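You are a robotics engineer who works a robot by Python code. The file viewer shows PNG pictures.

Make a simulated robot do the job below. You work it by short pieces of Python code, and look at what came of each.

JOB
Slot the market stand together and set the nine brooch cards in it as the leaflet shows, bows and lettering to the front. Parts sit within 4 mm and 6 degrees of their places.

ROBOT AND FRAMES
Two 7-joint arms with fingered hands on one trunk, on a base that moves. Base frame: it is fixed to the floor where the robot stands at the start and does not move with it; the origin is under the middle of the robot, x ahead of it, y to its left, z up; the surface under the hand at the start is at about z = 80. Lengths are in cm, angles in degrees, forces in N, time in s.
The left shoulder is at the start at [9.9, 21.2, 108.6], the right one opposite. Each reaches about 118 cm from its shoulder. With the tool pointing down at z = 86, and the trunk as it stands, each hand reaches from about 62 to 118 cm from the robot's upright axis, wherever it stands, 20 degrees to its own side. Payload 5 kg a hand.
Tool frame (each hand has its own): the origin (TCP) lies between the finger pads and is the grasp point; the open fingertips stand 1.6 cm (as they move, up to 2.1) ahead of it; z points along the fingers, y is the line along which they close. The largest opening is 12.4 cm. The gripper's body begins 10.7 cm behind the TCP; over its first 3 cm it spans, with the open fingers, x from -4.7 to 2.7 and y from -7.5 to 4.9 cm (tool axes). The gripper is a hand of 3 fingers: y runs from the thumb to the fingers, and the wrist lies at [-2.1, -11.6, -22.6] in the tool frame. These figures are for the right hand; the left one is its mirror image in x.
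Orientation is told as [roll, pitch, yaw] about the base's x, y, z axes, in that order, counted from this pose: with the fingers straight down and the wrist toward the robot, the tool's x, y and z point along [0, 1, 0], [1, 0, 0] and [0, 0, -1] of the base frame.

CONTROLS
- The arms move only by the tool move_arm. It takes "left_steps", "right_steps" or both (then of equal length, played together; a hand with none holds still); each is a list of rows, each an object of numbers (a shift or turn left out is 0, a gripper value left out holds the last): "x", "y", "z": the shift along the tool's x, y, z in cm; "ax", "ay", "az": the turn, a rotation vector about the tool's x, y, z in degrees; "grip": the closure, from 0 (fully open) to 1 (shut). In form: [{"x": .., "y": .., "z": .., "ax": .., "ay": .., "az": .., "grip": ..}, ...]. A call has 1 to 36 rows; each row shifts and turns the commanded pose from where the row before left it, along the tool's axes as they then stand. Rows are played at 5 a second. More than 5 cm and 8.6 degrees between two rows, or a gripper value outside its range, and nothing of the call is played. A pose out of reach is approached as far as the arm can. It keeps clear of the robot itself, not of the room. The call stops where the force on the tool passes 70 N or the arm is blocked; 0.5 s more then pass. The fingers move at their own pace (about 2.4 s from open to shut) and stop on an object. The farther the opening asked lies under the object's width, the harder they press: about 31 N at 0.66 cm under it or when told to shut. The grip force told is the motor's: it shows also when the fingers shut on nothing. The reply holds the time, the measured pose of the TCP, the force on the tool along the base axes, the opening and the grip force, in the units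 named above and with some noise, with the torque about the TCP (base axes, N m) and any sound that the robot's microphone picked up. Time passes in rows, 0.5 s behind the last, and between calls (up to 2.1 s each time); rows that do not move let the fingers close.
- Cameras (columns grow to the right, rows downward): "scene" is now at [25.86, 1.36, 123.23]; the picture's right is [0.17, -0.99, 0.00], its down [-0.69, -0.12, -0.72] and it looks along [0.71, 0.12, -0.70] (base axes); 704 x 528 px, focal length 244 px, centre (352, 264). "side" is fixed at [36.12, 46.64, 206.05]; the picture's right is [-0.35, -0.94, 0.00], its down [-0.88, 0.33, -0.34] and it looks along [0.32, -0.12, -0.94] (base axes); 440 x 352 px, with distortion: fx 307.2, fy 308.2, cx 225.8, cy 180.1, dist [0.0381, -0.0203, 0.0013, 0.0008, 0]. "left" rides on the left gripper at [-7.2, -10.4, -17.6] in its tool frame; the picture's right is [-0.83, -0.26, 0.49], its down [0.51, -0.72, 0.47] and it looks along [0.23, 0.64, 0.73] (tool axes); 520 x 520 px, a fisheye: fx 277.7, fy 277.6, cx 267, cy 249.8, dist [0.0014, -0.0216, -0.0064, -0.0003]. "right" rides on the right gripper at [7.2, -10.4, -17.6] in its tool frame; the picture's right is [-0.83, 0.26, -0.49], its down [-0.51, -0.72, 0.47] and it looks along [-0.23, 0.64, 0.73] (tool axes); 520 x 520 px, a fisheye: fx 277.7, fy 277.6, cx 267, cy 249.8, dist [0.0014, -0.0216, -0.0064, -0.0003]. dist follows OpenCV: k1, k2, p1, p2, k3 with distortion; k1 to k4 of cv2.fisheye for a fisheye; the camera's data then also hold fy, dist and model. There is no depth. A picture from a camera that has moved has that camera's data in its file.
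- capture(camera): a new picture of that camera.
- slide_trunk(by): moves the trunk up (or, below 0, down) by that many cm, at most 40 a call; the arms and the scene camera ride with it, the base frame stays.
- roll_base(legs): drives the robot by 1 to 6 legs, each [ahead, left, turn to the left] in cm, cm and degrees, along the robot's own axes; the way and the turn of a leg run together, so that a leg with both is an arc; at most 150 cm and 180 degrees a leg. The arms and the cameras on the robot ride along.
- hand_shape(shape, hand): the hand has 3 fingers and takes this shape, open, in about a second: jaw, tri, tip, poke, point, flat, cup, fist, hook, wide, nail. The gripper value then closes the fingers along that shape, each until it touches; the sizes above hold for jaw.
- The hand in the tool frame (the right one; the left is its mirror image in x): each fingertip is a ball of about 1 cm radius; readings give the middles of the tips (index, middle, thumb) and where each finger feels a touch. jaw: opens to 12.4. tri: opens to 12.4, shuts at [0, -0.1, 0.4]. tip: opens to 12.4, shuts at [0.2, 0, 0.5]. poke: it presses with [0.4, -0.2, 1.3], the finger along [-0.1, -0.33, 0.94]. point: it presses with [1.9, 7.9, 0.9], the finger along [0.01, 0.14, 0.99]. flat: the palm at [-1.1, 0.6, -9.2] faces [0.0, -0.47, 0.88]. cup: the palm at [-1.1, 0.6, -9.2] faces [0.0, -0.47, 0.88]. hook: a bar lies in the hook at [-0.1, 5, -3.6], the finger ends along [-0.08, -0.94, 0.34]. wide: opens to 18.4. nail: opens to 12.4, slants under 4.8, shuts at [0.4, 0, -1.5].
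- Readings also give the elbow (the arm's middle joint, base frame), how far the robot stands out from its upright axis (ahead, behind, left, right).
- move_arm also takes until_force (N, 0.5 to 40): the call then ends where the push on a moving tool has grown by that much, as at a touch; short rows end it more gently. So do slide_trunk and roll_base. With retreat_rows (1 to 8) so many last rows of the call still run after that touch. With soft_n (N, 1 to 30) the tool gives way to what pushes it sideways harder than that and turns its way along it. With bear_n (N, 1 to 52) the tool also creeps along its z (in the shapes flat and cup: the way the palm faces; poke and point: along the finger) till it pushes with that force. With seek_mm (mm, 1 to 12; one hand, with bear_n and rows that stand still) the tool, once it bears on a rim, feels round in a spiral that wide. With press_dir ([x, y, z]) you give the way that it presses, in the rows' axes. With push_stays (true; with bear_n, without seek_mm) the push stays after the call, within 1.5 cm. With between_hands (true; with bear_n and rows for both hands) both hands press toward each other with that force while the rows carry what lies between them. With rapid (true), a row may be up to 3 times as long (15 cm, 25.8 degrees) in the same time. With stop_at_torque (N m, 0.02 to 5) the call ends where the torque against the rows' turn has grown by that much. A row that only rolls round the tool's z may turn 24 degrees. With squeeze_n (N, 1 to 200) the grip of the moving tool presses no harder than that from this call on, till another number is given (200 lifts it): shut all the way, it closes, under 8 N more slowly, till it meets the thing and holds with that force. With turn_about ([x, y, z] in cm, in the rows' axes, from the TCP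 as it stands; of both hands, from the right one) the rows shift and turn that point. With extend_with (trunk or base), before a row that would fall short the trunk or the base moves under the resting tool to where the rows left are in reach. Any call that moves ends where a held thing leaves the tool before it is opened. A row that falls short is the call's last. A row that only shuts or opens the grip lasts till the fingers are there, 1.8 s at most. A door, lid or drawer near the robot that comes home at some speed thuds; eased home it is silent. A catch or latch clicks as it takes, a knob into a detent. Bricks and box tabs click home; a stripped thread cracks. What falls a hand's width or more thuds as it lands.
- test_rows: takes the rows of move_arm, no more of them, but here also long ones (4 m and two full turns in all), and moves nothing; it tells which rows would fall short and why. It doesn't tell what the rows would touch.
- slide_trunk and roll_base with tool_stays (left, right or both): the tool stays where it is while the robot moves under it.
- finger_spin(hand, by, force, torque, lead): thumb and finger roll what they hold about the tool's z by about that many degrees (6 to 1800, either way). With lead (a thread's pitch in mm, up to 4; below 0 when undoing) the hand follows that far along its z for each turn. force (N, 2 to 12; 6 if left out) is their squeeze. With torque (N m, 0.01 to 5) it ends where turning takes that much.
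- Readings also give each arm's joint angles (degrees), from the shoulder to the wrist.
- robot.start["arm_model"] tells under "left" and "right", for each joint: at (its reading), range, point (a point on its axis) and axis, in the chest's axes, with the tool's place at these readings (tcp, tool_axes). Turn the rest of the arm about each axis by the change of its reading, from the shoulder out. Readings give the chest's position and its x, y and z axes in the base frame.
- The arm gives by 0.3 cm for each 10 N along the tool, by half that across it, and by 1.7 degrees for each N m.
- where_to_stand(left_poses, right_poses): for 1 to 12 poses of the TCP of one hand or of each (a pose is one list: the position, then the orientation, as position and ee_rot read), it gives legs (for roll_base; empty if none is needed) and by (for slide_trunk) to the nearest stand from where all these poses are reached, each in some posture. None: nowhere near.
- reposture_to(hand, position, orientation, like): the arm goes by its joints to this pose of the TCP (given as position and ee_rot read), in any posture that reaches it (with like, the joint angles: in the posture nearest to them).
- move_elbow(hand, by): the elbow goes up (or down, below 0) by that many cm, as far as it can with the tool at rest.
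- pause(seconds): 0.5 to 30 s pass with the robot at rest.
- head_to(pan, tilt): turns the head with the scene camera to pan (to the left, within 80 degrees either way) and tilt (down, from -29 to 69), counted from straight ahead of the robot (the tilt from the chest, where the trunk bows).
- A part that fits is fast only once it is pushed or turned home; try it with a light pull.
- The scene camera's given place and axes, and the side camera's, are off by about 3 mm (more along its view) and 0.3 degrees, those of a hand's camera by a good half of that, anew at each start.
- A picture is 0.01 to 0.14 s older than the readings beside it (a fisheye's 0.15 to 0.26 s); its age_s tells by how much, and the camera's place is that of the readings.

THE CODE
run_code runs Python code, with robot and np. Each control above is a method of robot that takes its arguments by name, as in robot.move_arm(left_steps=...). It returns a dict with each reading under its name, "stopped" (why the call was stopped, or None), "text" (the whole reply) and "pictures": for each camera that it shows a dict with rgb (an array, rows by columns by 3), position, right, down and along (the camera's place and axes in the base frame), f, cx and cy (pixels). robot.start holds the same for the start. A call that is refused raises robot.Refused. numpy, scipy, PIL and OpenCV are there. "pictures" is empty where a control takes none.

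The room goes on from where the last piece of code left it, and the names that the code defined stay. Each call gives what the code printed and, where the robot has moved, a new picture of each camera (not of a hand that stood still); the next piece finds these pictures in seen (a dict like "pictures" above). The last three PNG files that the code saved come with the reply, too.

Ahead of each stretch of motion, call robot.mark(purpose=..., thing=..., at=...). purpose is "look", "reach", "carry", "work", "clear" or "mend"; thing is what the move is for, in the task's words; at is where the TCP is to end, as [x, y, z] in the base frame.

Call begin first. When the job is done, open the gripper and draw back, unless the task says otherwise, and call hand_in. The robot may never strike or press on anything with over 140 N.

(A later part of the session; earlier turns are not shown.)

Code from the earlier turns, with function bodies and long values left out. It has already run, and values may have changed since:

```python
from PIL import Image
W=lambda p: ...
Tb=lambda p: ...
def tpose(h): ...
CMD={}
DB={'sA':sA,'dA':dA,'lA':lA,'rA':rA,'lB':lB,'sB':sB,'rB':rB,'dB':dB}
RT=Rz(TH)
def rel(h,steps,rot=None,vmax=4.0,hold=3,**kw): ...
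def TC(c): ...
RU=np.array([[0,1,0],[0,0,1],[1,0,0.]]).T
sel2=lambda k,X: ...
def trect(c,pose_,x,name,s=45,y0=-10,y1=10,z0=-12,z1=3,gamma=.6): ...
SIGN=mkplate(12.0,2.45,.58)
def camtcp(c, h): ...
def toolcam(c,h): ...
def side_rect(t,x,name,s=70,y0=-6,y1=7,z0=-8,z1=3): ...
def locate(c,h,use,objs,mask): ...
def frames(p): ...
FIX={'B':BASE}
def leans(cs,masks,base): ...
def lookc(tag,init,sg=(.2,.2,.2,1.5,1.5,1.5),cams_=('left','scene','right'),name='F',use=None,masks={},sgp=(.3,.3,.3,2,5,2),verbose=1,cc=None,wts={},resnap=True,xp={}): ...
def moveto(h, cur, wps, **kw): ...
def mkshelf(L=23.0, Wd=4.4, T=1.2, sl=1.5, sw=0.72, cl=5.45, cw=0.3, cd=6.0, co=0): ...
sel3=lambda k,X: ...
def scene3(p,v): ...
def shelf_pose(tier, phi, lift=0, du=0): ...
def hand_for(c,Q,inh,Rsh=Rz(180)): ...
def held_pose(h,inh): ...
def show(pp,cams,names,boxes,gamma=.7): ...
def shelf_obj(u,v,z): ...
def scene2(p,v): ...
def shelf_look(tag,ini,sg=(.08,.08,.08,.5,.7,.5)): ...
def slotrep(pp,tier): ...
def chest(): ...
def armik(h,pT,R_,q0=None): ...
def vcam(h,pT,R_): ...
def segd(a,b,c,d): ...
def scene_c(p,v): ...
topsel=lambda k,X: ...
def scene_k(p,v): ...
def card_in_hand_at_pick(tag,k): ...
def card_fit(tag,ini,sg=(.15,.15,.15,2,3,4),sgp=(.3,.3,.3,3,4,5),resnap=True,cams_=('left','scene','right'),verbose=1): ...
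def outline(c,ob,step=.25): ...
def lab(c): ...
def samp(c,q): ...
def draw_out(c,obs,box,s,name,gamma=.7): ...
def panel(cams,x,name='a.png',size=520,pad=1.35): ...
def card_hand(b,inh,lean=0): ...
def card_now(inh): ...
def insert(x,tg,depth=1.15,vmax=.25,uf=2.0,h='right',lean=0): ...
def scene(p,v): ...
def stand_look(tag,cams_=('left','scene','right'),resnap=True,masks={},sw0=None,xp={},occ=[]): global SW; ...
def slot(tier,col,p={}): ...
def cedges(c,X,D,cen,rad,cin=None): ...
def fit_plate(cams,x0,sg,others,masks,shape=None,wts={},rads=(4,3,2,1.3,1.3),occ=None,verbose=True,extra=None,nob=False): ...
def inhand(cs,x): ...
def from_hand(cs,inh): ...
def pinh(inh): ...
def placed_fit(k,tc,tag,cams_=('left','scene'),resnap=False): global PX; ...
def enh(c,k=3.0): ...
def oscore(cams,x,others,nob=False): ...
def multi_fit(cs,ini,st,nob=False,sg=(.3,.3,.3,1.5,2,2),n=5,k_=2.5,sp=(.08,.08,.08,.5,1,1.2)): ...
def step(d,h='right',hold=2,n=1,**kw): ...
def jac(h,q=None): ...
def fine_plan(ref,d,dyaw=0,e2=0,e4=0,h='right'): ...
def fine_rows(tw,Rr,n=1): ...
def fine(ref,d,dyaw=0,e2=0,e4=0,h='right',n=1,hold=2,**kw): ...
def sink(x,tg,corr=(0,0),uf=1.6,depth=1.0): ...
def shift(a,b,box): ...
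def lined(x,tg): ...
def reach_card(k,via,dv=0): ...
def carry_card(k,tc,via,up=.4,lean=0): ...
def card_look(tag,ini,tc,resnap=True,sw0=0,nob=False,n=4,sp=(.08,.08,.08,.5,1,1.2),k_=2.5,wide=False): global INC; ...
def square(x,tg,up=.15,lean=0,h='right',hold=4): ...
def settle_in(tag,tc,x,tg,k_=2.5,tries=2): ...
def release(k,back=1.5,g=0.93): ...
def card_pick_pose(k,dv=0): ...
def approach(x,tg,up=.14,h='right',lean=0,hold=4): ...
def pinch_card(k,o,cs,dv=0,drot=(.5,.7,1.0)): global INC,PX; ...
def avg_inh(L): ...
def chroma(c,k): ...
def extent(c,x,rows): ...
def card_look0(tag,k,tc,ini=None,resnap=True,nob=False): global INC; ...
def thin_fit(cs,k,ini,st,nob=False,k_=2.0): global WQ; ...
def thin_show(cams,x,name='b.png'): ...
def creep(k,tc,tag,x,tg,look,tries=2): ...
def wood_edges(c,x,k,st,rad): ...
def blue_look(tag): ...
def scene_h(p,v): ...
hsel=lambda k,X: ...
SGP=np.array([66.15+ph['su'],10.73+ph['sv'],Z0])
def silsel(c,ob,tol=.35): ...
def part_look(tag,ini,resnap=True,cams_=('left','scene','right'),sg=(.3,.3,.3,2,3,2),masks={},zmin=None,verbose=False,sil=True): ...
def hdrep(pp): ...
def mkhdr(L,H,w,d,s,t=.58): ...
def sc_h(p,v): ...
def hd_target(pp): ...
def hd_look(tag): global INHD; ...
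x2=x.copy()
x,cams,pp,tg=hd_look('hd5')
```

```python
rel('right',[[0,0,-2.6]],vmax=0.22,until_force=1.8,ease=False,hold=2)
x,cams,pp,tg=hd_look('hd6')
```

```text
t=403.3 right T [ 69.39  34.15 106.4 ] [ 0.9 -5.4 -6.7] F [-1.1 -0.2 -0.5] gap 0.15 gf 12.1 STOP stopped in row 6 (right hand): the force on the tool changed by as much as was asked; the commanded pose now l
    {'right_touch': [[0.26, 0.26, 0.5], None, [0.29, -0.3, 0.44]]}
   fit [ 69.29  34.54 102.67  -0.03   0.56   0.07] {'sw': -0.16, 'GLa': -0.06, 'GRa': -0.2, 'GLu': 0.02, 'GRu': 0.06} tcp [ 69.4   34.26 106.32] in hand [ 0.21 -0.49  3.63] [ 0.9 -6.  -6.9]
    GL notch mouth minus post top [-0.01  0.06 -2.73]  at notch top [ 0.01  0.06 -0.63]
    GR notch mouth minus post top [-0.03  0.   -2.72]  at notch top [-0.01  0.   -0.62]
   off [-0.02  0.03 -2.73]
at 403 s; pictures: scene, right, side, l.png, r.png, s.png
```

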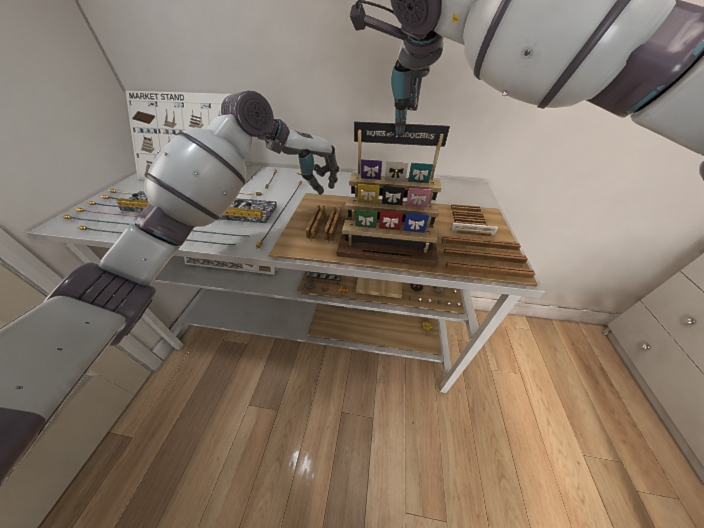

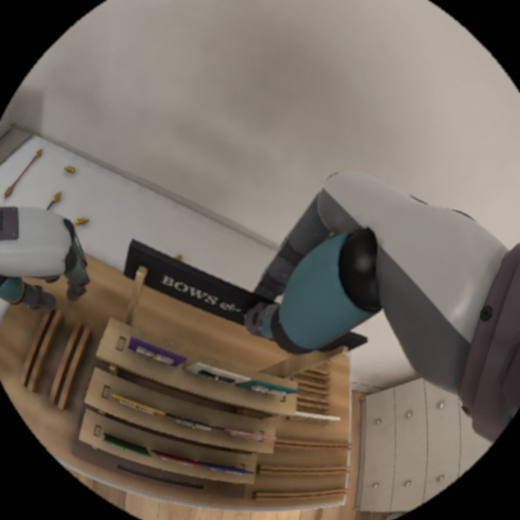

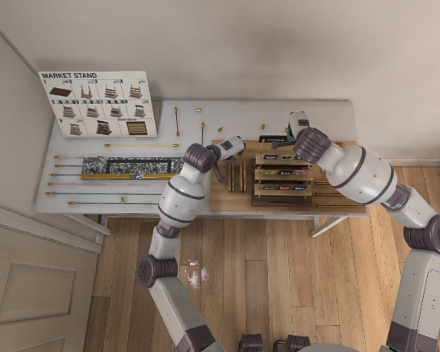

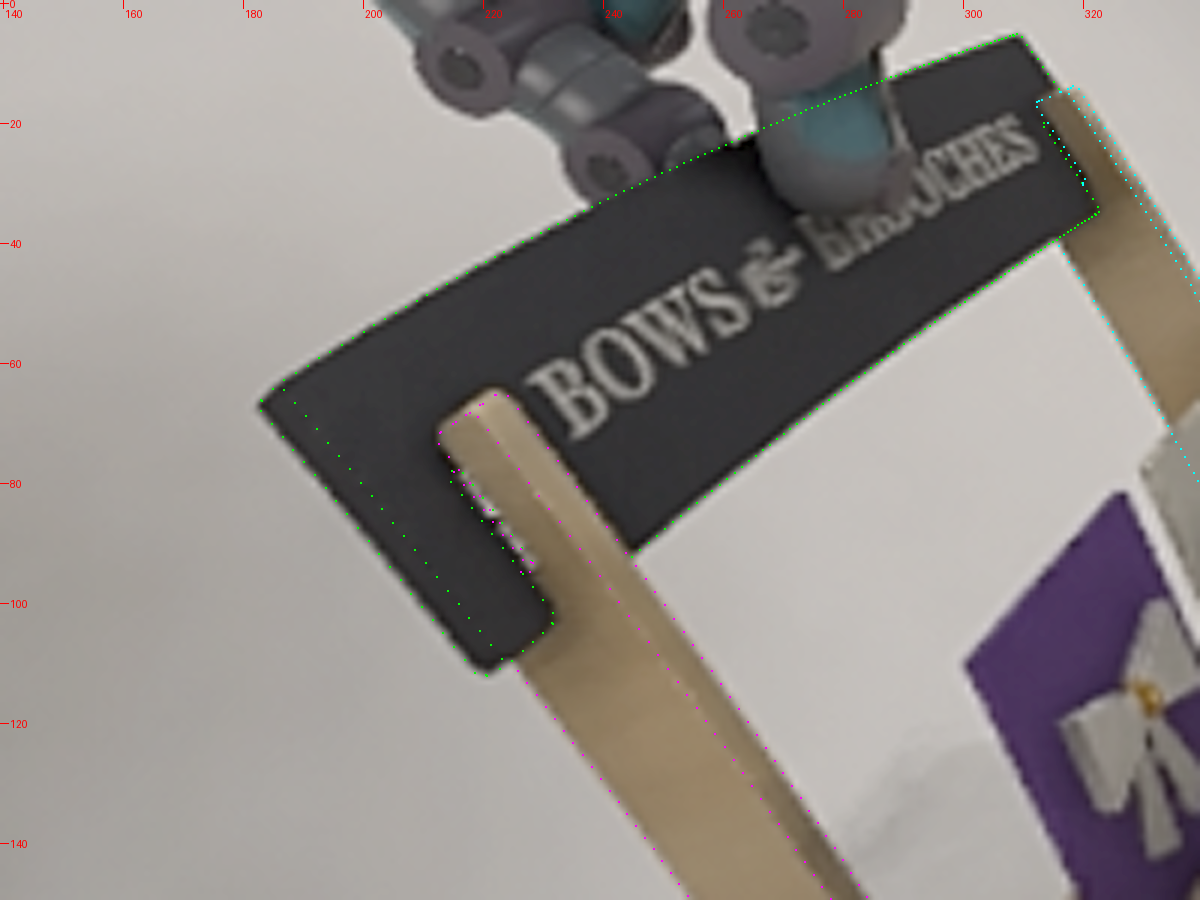

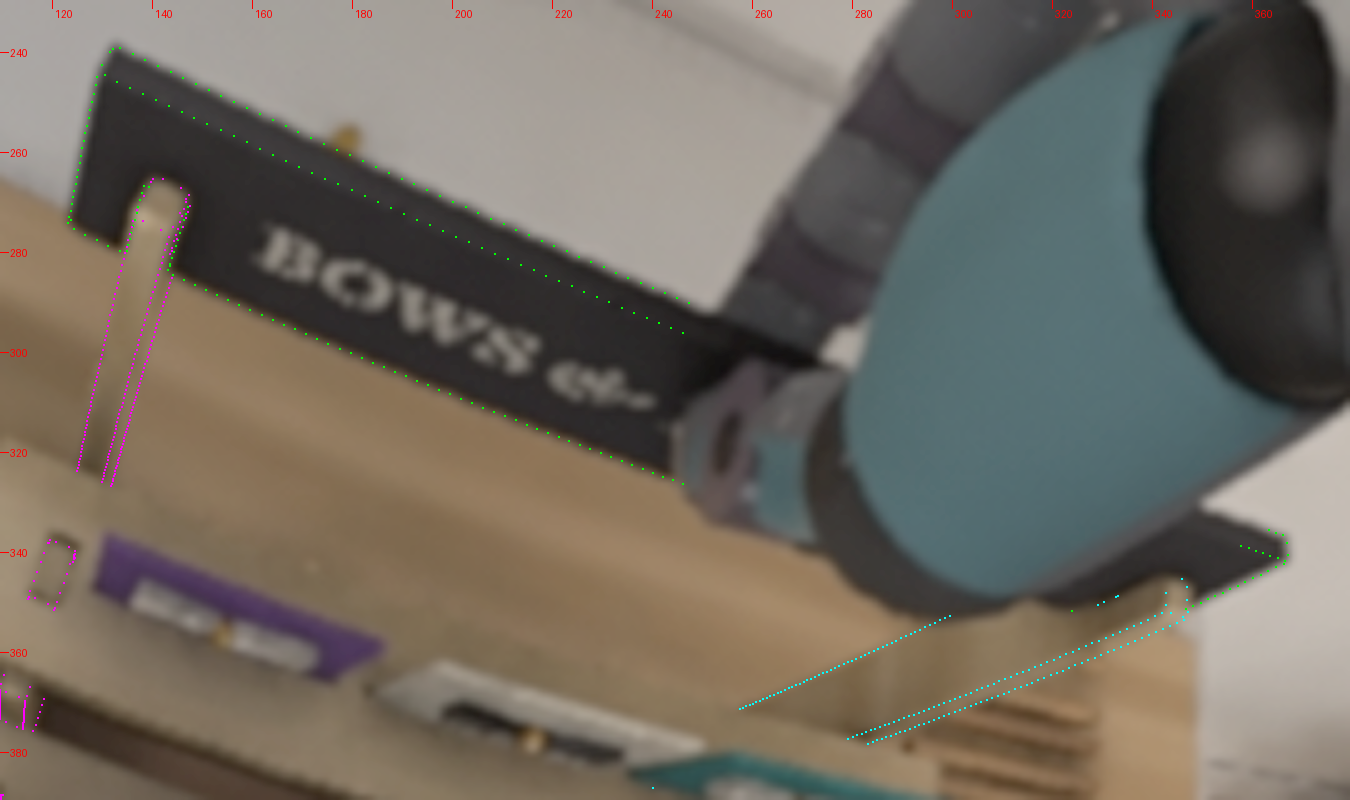

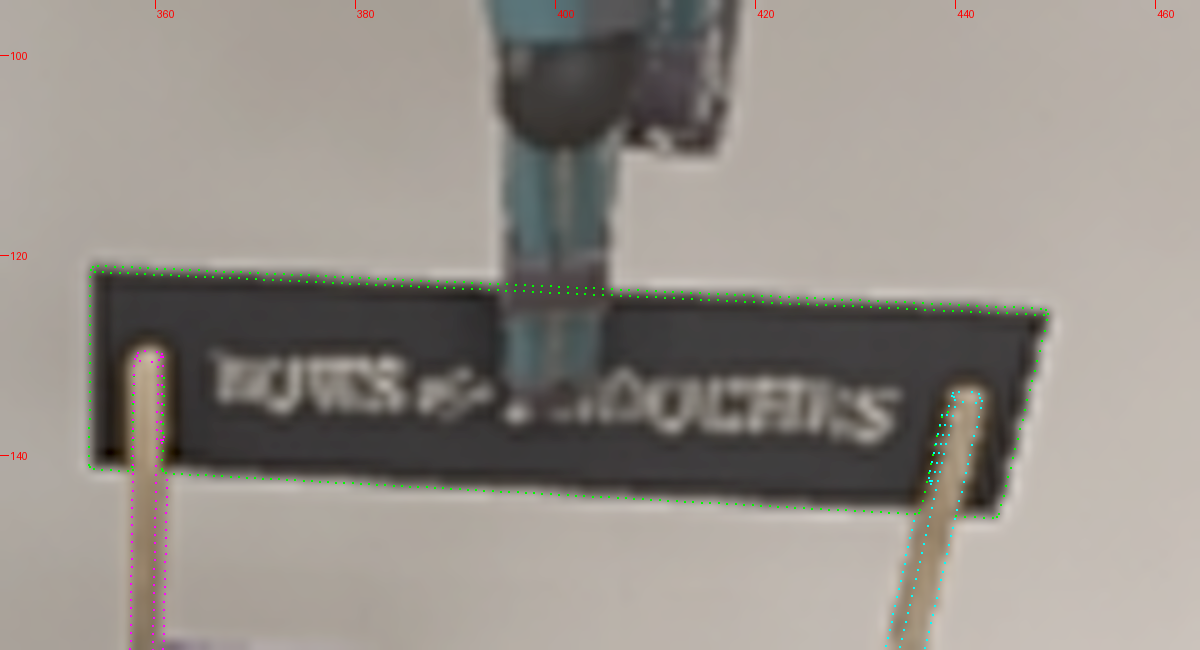

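```python
rel('right',[[0,0,-1.75]],vmax=0.25,until_force=2.6,ease=False,hold=2)
x,cams,pp,tg=hd_look('hd7')
```

```text
t=405.5 right T [ 69.48  34.22 104.81] [ 0.9 -5.5 -6.8] F [-0.8 -0.5  0.7] gap 0.14 gf 12.3 STOP stopped in row 8 (right hand): the force on the tool changed by as much as was asked; the commanded pose now l
    {'right_touch': [[0.25, 0.14, 0.48], None, [0.25, -0.42, 0.42]]}
   fit [ 69.28  34.5  101.12   0.06  -0.26   0.05] {'sw': -0.1, 'GLa': -0.08, 'GRa': -0.23, 'GLu': 0.01, 'GRu': 0.06} tcp [ 69.36  34.22 104.74] in hand [ 0.22 -0.46  3.6 ] [ 0.7 -5.3 -6.8]
    GL notch mouth minus post top [-0.01  0.04 -4.27]  at notch top [-0.02  0.04 -2.17]
    GR notch mouth minus post top [-0.04 -0.02 -4.29]  at notch top [-0.05 -0.03 -2.19]
   off [-0.02  0.01 -4.28]
at 405 s; pictures: scene, right, side, l.png, r.png, s.png
```

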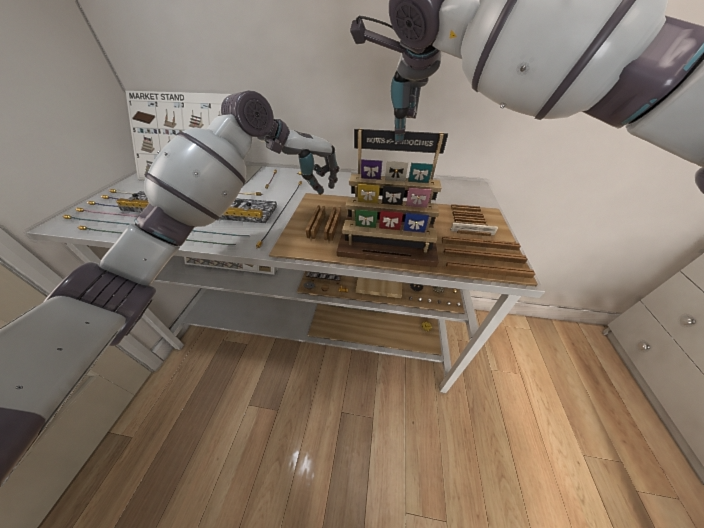

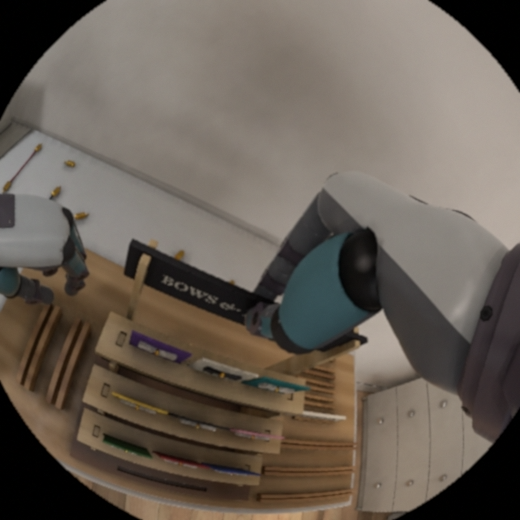

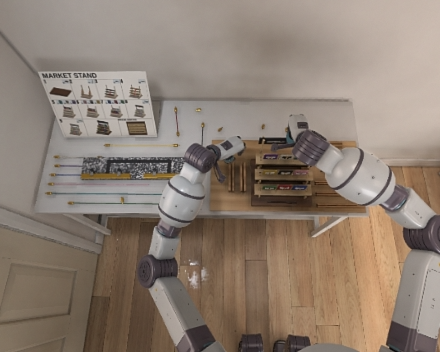

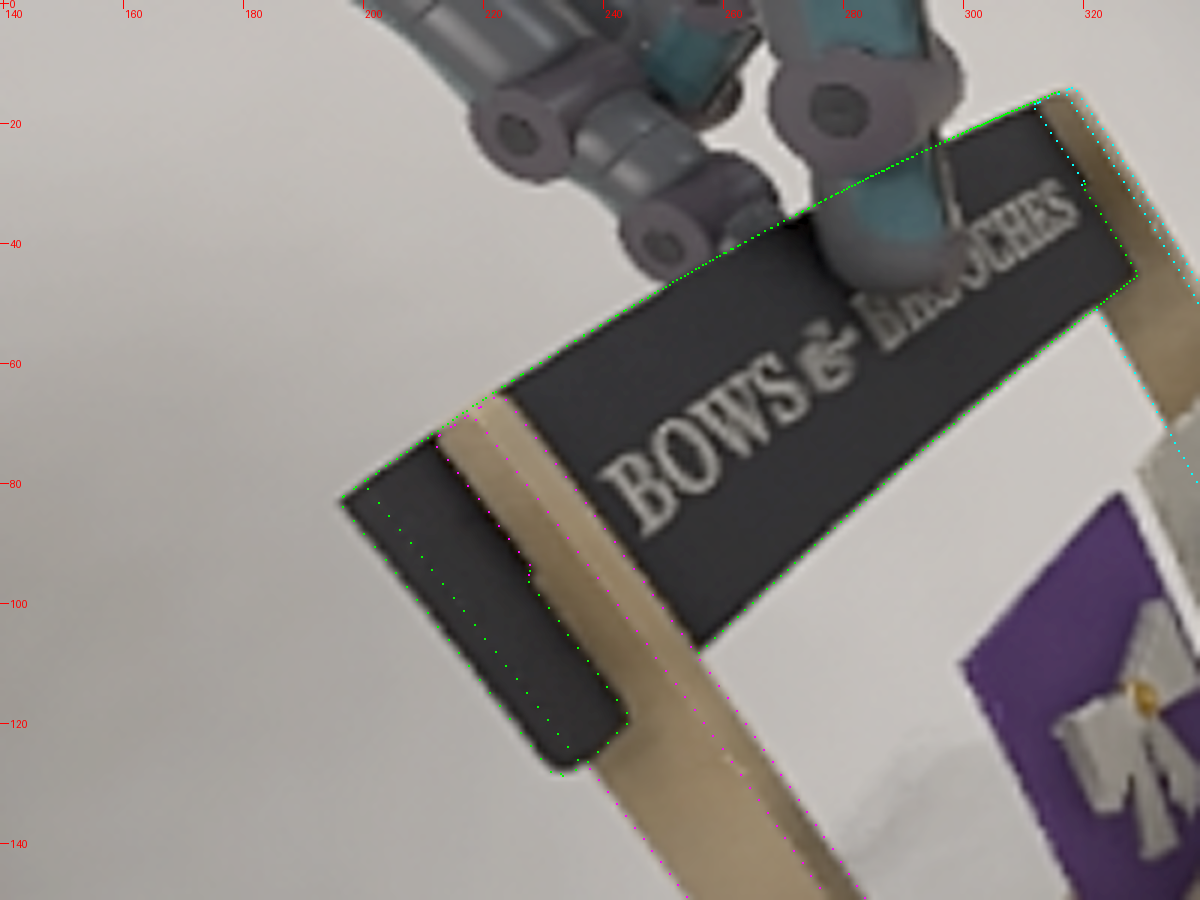

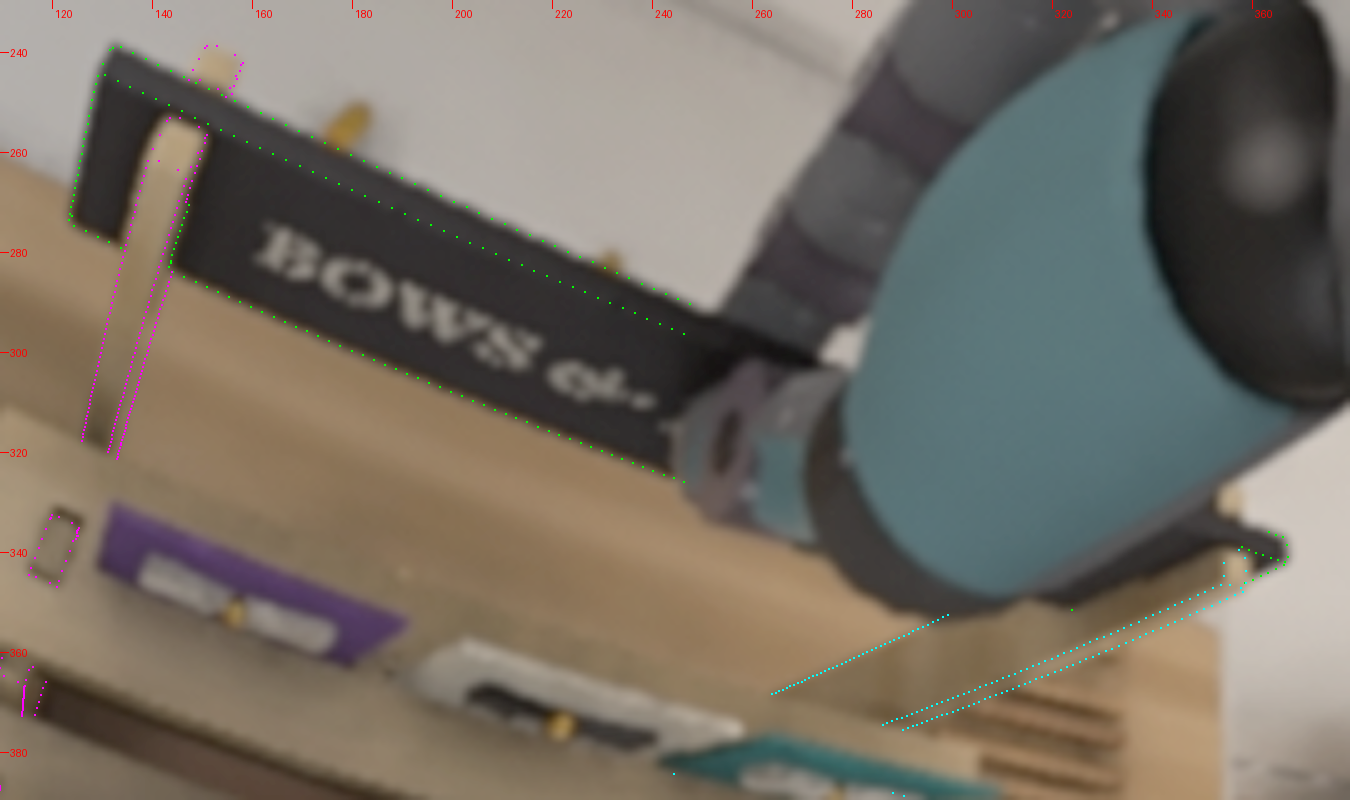

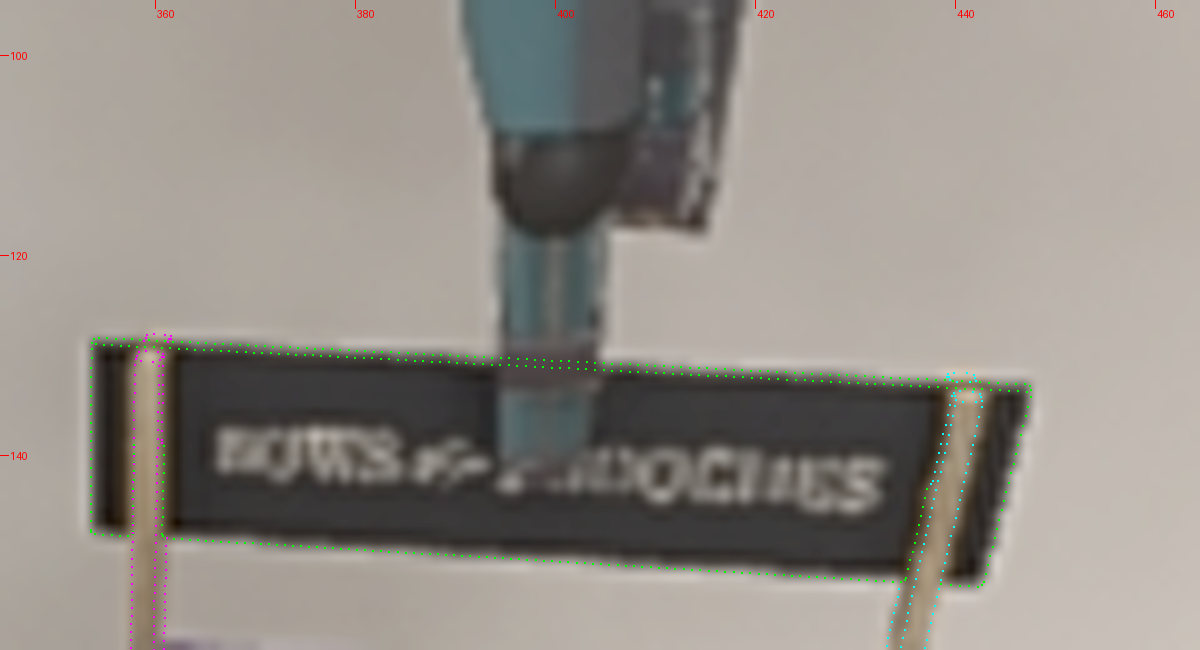

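```python
print(list(DB.keys()))
for k,o in FIX.items(): print(k,o[1].round(2), wverts(o).min(0).round(2), wverts(o).max(0).round(2))
zoom(DB['lhd7'],(170,0,330,110),8,'a.png',10,.7)
zoom(DB['shd7'],(430,190,530,250),12,'b.png',10,.8)
zoom(DB['lhd7'],(0,0,520,520),2,'c.png',20,.8)
```

```text
['sA', 'dA', 'lA', 'rA', 'lB', 'sB', 'rB', 'dB', 'lC', 'sC', 'rC', 'lD', 'lD2', 'lE', 'lF', 'lG', 'lH', 'lI', 'sI', 'rI', 'lJ', 'sJ', 'rJ', 'lK', 'sK', 'rK', 'lL', 'sL', 'rL', 'lM', 'sM', 'rM', 'lN', 'sN', 'rN', 'lO', 'sO', 'rO', 'lP', 'sP', 'rP', 'lQ', 'sQ', 'rQ', 'lR', 'sR', 'rR', 'lS', 'sS', 'rS', 'lT', 'sT', 'rT', 'rU', 'lU', 'sU', 'rV', 'rW', 'rX', 'lY', 'sY', 'rY', 'lZ', 'sZ', 'rZ', 'lZ2', 'sZ2', 'rZ2', 'lZ3', 'sZ3', 'rZ3', 'lZ4', 'sZ4', 'rZ4', 'la', 'sa', 'ra', 'lb', 'sb', 'rb', 'lc', 'sc', 'rc', 'ld', 'sd', 'rd', 're', 'lf', 'sf', 'rf', 'lg', 'sg', 'rg', 'lh', 'sh', 'rh', 'ri', 'si', 'li', 'lj', 'lk', 'rk', 'sk', 'lm', 'sm', 'rm', 'ln', 'sn', 'rn', 'lo', 'so', 'ro', 'lp', 'sp', 'rp', 'lq', 'sq', 'rq', 'lr', 'rr', 'ls', 'ss', 'rs', 'lt', 'lu', 'su', 'ru', 'lv', 'sv', 'rv', 'lw', 'sw', 'rw', 'lx', 'sx', 'rx', 'ly', 'sy', 'ry', 'lz', 'sz', 'rz', 'lA2', 'zscene', 'zside', 'zleft', 'zright', 'ls1c', 'rs1c', 'sp3', 'rp3', 'sp3b', 'sp3c', 'sp3d', 'sp3e', 'ls2a', 'ss2a', 'rs2a', 'ls2b', 'ss2b', 'rs2b', 'ls2c', 'ss2c', 'rs2c', 'lobs', 'sobs', 'robs', 'rpk', 'lpk', 'rpl', 'lpl', 'spl', 'lpu1', 'spu1', 'rpu1', 'lpu2', 'spu2', 'rpu2', 'lpu3', 'spu3', 'rpu3', 'lpu4', 'spu4', 'rpu4', 'lpu5', 'spu5', 'rpu5', 'lpu6', 'spu6', 'rpu6', 'spk', 'lwh1', 'swh1', 'rwh1', 'lwh2', 'swh2', 'rwh2', 'lwh3', 'swh3', 'rwh3', 'lwh4', 'swh4', 'rwh4', 'lwh5', 'swh5', 'rwh5', 'lte1', 'ste1', 'rte1', 'lte2', 'ste2', 'rte2', 'lte3', 'ste3', 'rte3', 'lte4', 'ste4', 'rte4', 'lte5', 'ste5', 'rte5', 'lte6', 'ste6',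 'rte6', 'lte7', 'ste7', 'rte7', 'lte8', 'ste8', 'rte8', 'lye1', 'sye1', 'rye1', 'lye2', 'sye2', 'rye2', 'lyes0', 'syes0', 'ryes0', 'lyes1', 'syes1', 'ryes1', 'lye3', 'sye3', 'rye3', 'lyez', 'syez', 'ryez', 'lbk1', 'sbk1', 'rbk1', 'lbk2', 'sbk2', 'rbk2', 'lbk3', 'sbk3', 'rbk3', 'lpi1', 'spi1', 'rpi1', 'lpi2', 'spi2', 'rpi2', 'lpi3', 'spi3', 'rpi3', 'lpiz', 'spiz', 'rpiz', 'lgr1', 'sgr1', 'rgr1', 'lgr2', 'sgr2', 'rgr2', 'lgrc0', 'sgrc0', 'rgrc0', 'lgrc1', 'sgrc1', 'rgrc1', 'lgrcz', 'sgrcz', 'rgrcz', 'lrd1', 'srd1', 'rrd1', 'lrd2', 'srd2', 'rrd2', 'lrdc0', 'srdc0', 'rrdc0', 'lrdc1', 'srdc1', 'rrdc1', 'lrd4', 'srd4', 'rrd4', 'lrd5', 'srd5', 'rrd5', 'lrdz', 'srdz', 'rrdz', 'lbl1', 'sbl1', 'rbl1', 'lbl2', 'sbl2', 'rbl2', 'lbl3', 'sbl3', 'rbl3', 'lblz', 'sblz', 'rblz', 'rhd0', 'lhd0', 'shd0', 'lhd1', 'shd1', 'rhd1', 'lhd2', 'shd2', 'rhd2', 'lhd3', 'shd3', 'rhd3', 'lhd4', 'shd4', 'rhd4', 'lhd5', 'shd5', 'rhd5', 'lhd6', 'shd6', 'rhd6', 'lhd7', 'shd7', 'rhd7']
B [ 0.    0.   81.95] [50.17 21.89 81.15] [71.17 46.89 82.75]
RA0 [54.12 34.39 83.57] [53.84 23.49 83.57] [54.42 45.29 85.77]
RA1 [59.12 34.39 87.55] [58.84 23.49 87.55] [59.42 45.29 89.75]
RA2 [64.12 34.39 91.53] [63.84 23.49 91.53] [64.42 45.29 93.73]
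S0 [55.79 34.41 86.43] [53.58 22.9  85.87] [58.01 45.92 86.99]
S1 [60.8  34.44 90.43] [58.58 22.93 89.87] [63.02 45.95 90.99]
S2 [65.72 34.39 94.45] [63.5  22.88 93.89] [67.93 45.91 95.01]
at 405 s; pictures: a.png, b.png, c.png
```

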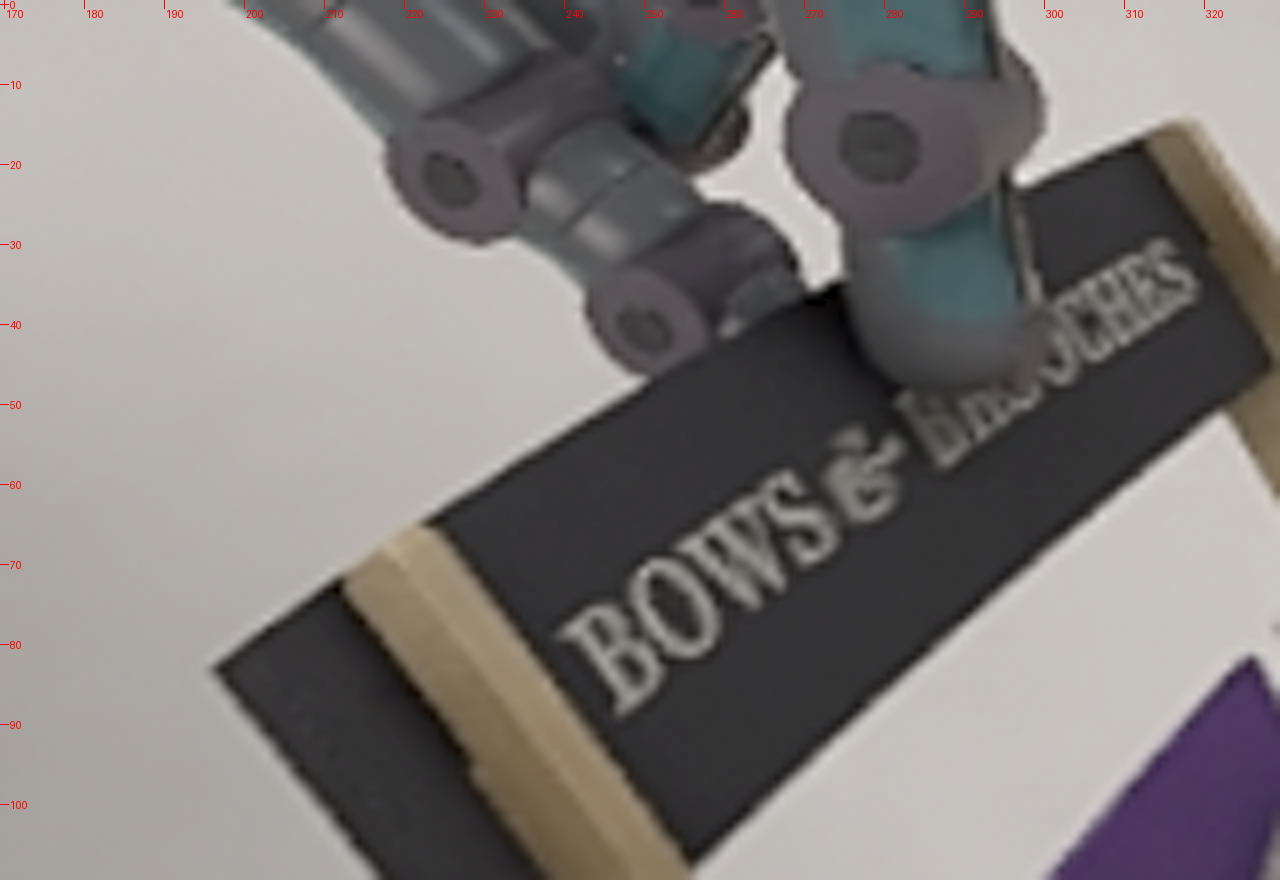

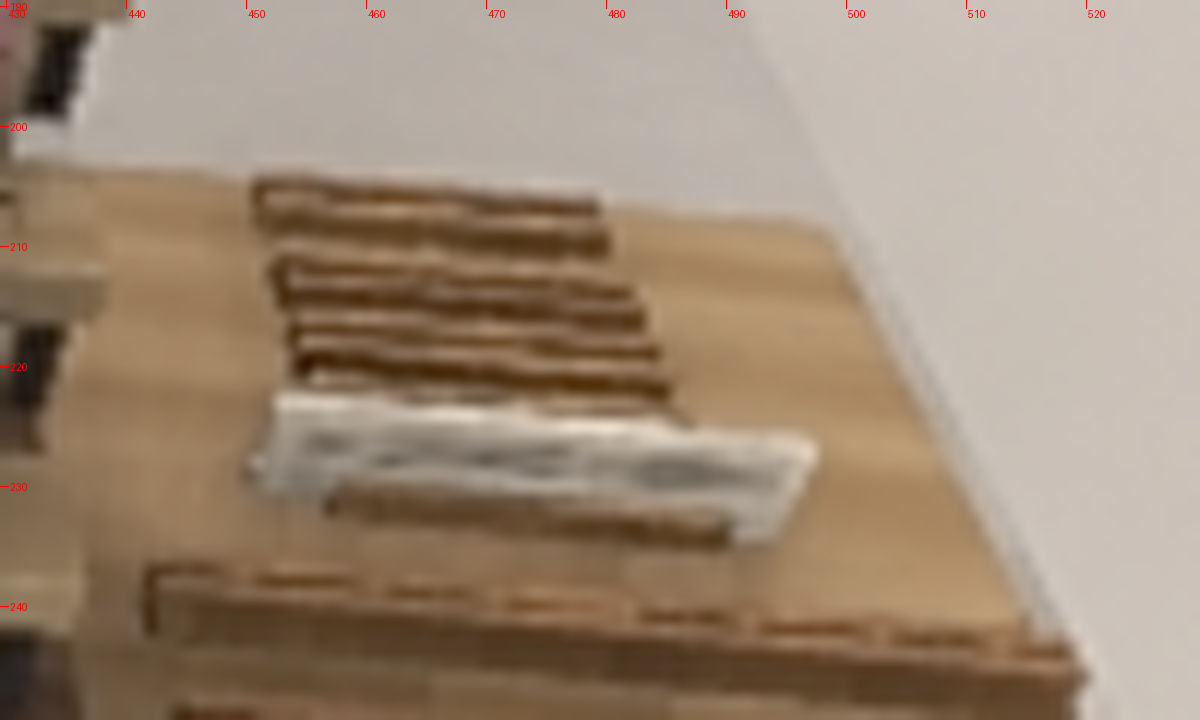

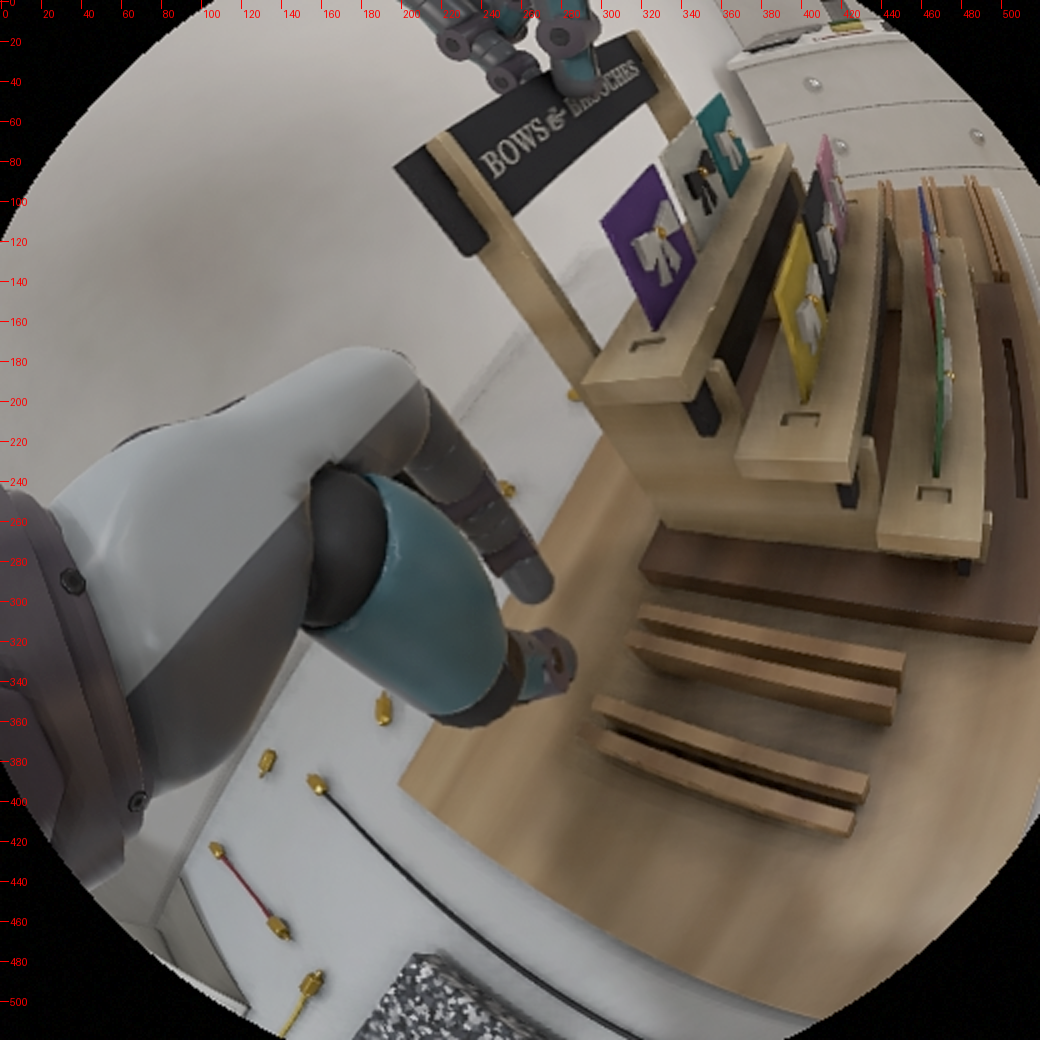

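```python
ims=[];INFO={}
for tag in ['hd7','wh4','bk2','rd5','gr2','ye2']:
    c=TC(DB['l'+tag]); pT=Tb(DB['r'+tag]['tcp'][0]); q=proj(c,(pT+[0.5,0,2.5])[None])[0]
    x0=int(np.clip(q[0]-50,0,420)); y0=int(np.clip(q[1]-50,0,420)); INFO[tag]=(x0,y0)
    ims.append(zoom(DB['l'+tag],(x0,y0,x0+100,y0+100),6,None,10,.6)); print(tag,x0,y0,pT.round(2),DB['r'+tag]['tips'])
M_=Image.new('RGB',(1800,1200))
for i,im in enumerate(ims): M_.paste(im,(600*(i%3),600*(i//3)))
M_.save('a.png')
```

```text
hd7 208 0 [ 69.48  34.22 104.81] [[0.39, 0.89, 0.5], [-1.17, -0.22, -7.1], [0.15, -1.13, 0.32]]
wh4 264 0 [ 65.69  34.26 100.47] [[0.3, 0.9, 0.53], [-1.2, -0.3, -7.12], [0.03, -0.92, 0.31]]
bk2 335 16 [60.49 34.21 96.45] [[0.3, 0.77, 0.53], [-1.3, -0.35, -7.11], [0.03, -0.86, 0.27]]
rd5 399 47 [55.8  34.17 92.58] [[0.35, 0.71, 0.58], [-1.31, -0.31, -7.14], [0.09, -1.04, 0.23]]
gr2 402 80 [55.66 40.1  92.62] [[0.35, 0.59, 0.48], [-1.27, -0.28, -7.16], [0.08, -1.12, 0.27]]
ye2 315 40 [60.92 40.21 96.67] [[0.43, 0.73, 0.47], [-1.18, -0.21, -7.16], [0.08, -1.0, 0.25]]
at 405 s; pictures: a.png
```

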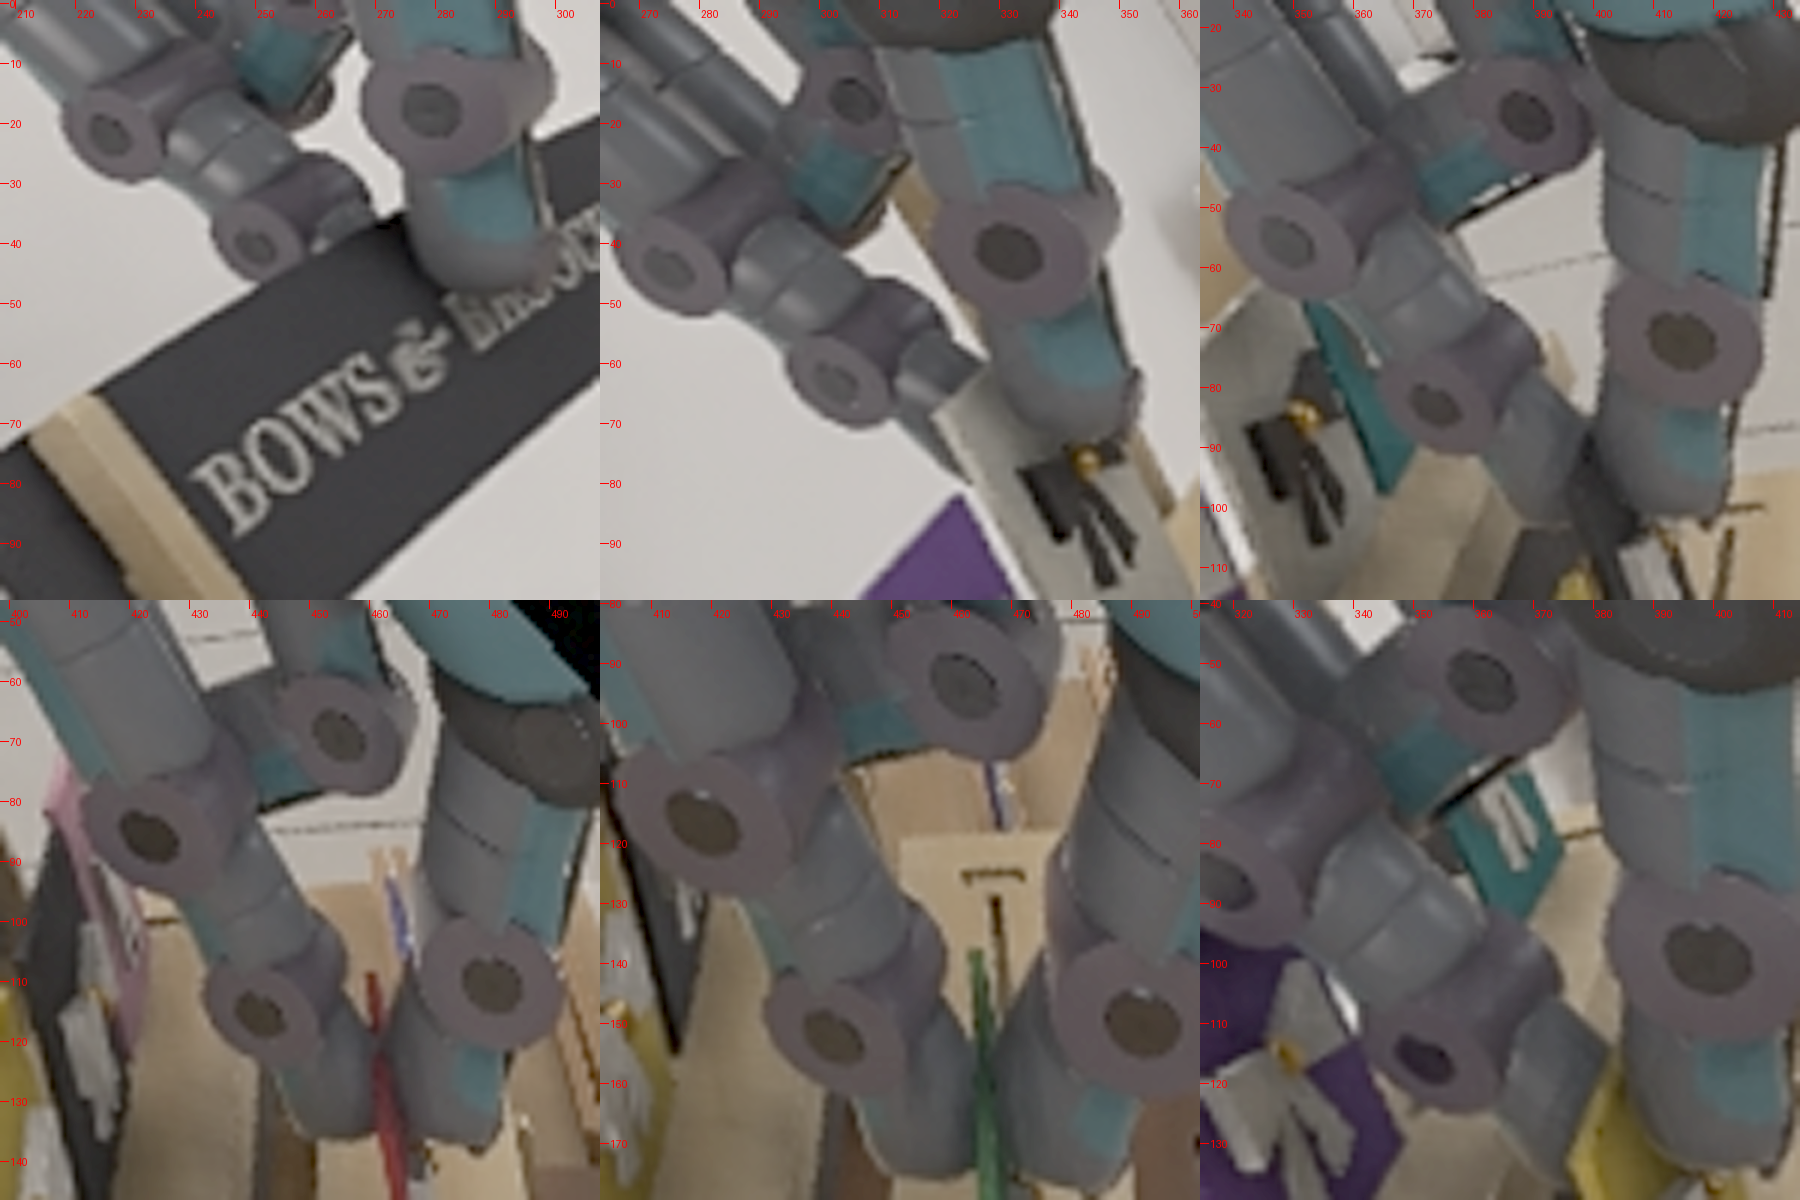

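```python
OBS={'hd7':((254,244),(106,133),(431,110)),'wh4':((235,379),(70,265),(408,252)),'bk2':((235,403),(89,238),(481,342)),'rd5':((260,413),(148,235),(494,385)),'gr2':((234,439),(102,222),(542,420)),'ye2':((223,457),None,(507,359))}
cl=cams['left']; VV={}
for tag,o in OBS.items():
    p0,R0_=DB['r'+tag]['tcp']; VV[tag]=(Tb(p0),RT.T@R0_,np.array(DB['r'+tag]['tips']))
for j,nm in enumerate(['DIP','PIP','thumbIP']):
    def f_(X):
        r=[]
        for tag,o in OBS.items():
            if o[j] is None: continue
            pt,Rt,tp=VV[tag]; dy=(tp[0,1]-.75) if j<2 else (tp[2,1]+1.0)
            q=proj(cl,(pt+Rt@(X+[0,dy*(.8,.55,.8)[j],0]))[None])[0]; r+=list(q-(np.array(o[j])/6+INFO[tag]-.5))
        return np.array(r)
    s=least_squares(f_,[1,2,-2.]); print(nm,s.x.round(2),np.abs(s.fun).max().round(1))
# outline of the index in the red-card and green-card views, on the finger's mid plane
for tag,pts in {'rd5':[(203,390),(207,420),(222,448),(270,480),(290,515),(310,533),(345,538),(80,220),(90,255),(115,280),(182,312),(205,360),(0,45),(90,190)],'gr2':[(165,410),(172,450),(195,478),(245,497),(270,555),(300,578),(340,580),(15,190),(30,245),(70,280),(122,297),(165,385),(0,85),(40,160)]}.items():
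    pt,Rt,tp=VV[tag]; print(tag,tp[0])
    for xx in (1.45,.4):
        print('  x',xx,[tuple((Rt.T@(onplane(cl,np.array(q)/6+INFO[tag]-.5,pt+Rt@[xx,0,0],Rt[:,0])-pt))[1:].round(2).tolist()) for q in pts])
```

```text
DIP [ 1.64  1.51 -1.3 ] 1.9
PIP [ 2.06  2.49 -4.26] 2.3
thumbIP [ 1.22 -2.34 -2.05] 1.6
rd5 [0.35 0.71 0.58]
  x 1.45 [(2.26, -1.47), (2.3, -0.97), (2.15, -0.5), (1.45, -0.02), (1.22, 0.57), (0.93, 0.85), (0.35, 0.85), (3.5, -4.21), (3.51, -3.65), (3.23, -3.25), (2.3, -2.75), (2.12, -1.98), (3.81, -6.98), (3.2, -4.69)]
  x 0.4 [(2.62, -0.92), (2.66, -0.39), (2.5, 0.1), (1.77, 0.61), (1.53, 1.22), (1.22, 1.51), (0.62, 1.52), (3.92, -3.79), (3.93, -3.2), (3.63, -2.78), (2.66, -2.26), (2.47, -1.45), (4.25, -6.7), (3.61, -4.29)]
gr2 [0.35 0.59 0.48]
  x 1.45 [(2.34, -1.4), (2.33, -0.81), (2.08, -0.44), (1.42, -0.28), (1.16, 0.55), (0.77, 0.82), (0.22, 0.71), (3.66, -4.28), (3.66, -3.55), (3.25, -3.11), (2.62, -2.94), (2.28, -1.77), (3.48, -5.63), (3.25, -4.69)]
  x 0.4 [(2.77, -0.62), (2.76, 0.01), (2.48, 0.41), (1.79, 0.57), (1.51, 1.47), (1.09, 1.75), (0.5, 1.63), (4.18, -3.69), (4.17, -2.9), (3.74, -2.44), (3.07, -2.26), (2.7, -1.01), (3.98, -5.13), (3.73, -4.13)]
at 405 s; pictures: none, as the robot has not moved
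```

```python
print(SGP,SIGN.__dict__.keys())
ob=(SIGN,np.array(SGP,float),RU); print(wverts(ob).min(0),wverts(ob).max(0))
res=[]
for k,c in DB.items():
    if c.get('cam') not in('left','right'): continue
    c2=TC(c); d=np.array(SGP)+[0,0,1.2]-c2['position']; 
    if d@np.array(c2['along'])/np.linalg.norm(d)>.6: res.append((round(float(np.linalg.norm(d)),1),k,d.round(0).tolist()))
print(sorted(res)[:25])
import inspect; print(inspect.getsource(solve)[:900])
```

```text
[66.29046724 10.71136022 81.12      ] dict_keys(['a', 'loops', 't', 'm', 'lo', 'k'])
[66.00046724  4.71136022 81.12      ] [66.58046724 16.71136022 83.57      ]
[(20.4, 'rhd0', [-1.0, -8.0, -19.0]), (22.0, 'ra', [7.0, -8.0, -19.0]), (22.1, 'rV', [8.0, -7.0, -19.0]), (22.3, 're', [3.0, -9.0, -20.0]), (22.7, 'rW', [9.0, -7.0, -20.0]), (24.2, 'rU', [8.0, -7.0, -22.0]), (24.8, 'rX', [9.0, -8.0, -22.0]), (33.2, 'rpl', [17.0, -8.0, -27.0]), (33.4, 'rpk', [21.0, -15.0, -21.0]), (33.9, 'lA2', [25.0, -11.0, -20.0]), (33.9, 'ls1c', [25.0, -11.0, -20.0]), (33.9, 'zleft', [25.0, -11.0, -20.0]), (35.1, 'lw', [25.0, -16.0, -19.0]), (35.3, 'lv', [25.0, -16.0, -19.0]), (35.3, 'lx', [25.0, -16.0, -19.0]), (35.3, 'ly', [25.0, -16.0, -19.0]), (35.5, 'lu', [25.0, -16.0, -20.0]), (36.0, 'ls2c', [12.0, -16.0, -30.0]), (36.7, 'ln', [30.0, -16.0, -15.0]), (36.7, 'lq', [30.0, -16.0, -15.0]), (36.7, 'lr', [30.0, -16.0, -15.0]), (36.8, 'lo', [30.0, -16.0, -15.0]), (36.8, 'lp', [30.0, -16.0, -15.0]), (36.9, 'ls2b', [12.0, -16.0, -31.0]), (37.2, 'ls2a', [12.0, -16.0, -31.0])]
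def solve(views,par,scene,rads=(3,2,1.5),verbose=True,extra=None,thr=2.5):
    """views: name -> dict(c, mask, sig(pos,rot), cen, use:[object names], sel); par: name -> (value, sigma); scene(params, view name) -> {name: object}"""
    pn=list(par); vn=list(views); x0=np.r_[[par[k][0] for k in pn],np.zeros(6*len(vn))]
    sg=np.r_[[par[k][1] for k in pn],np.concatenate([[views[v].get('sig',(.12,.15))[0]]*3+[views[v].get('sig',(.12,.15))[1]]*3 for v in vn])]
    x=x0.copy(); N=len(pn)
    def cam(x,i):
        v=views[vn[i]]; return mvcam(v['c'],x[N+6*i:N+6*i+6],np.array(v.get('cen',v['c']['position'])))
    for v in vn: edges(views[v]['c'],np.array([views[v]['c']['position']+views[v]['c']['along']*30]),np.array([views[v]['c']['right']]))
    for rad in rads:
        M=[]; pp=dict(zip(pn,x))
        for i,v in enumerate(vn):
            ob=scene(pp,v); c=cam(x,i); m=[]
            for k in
at 405 s; pictures: none, as the robot has not moved
```

```python
ims=[]
for k in ['rhd0','ra','rV','rU']:
    c=TC(DB[k]); V=proj(c,wverts(ob)); x0,y0=(V.min(0)-12).astype(int); x1,y1=(V.max(0)+12).astype(int)
    x0=max(x0,0);y0=max(y0,0); x1=min(x0+170,520); y1=min(y0+110,520)
    draw(c,[ob],(x0,y0,x1,y1),5,'t.png',None,.9); ims.append(Image.open('t.png').copy()); print(k,x0,y0)
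M_=Image.new('RGB',(1700,1100))
for i,im in enumerate(ims): M_.paste(im,(850*(i%2),550*(i//2)))
M_.save('a.png')
draw(cams['left'],[FIX['B']],(470,150,520,270),9,'b.png',None,.5,list(scene(pp,'').values()))
draw(cams['right'],[FIX['B']],(100,455,230,505),10,'c.png',None,.5,list(scene(pp,'').values()))
import os; os.remove('t.png')
```

```text
rhd0 129 434
ra 143 335
rV 160 288
rU 156 298
at 405 s; pictures: a.png, b.png, c.png
```

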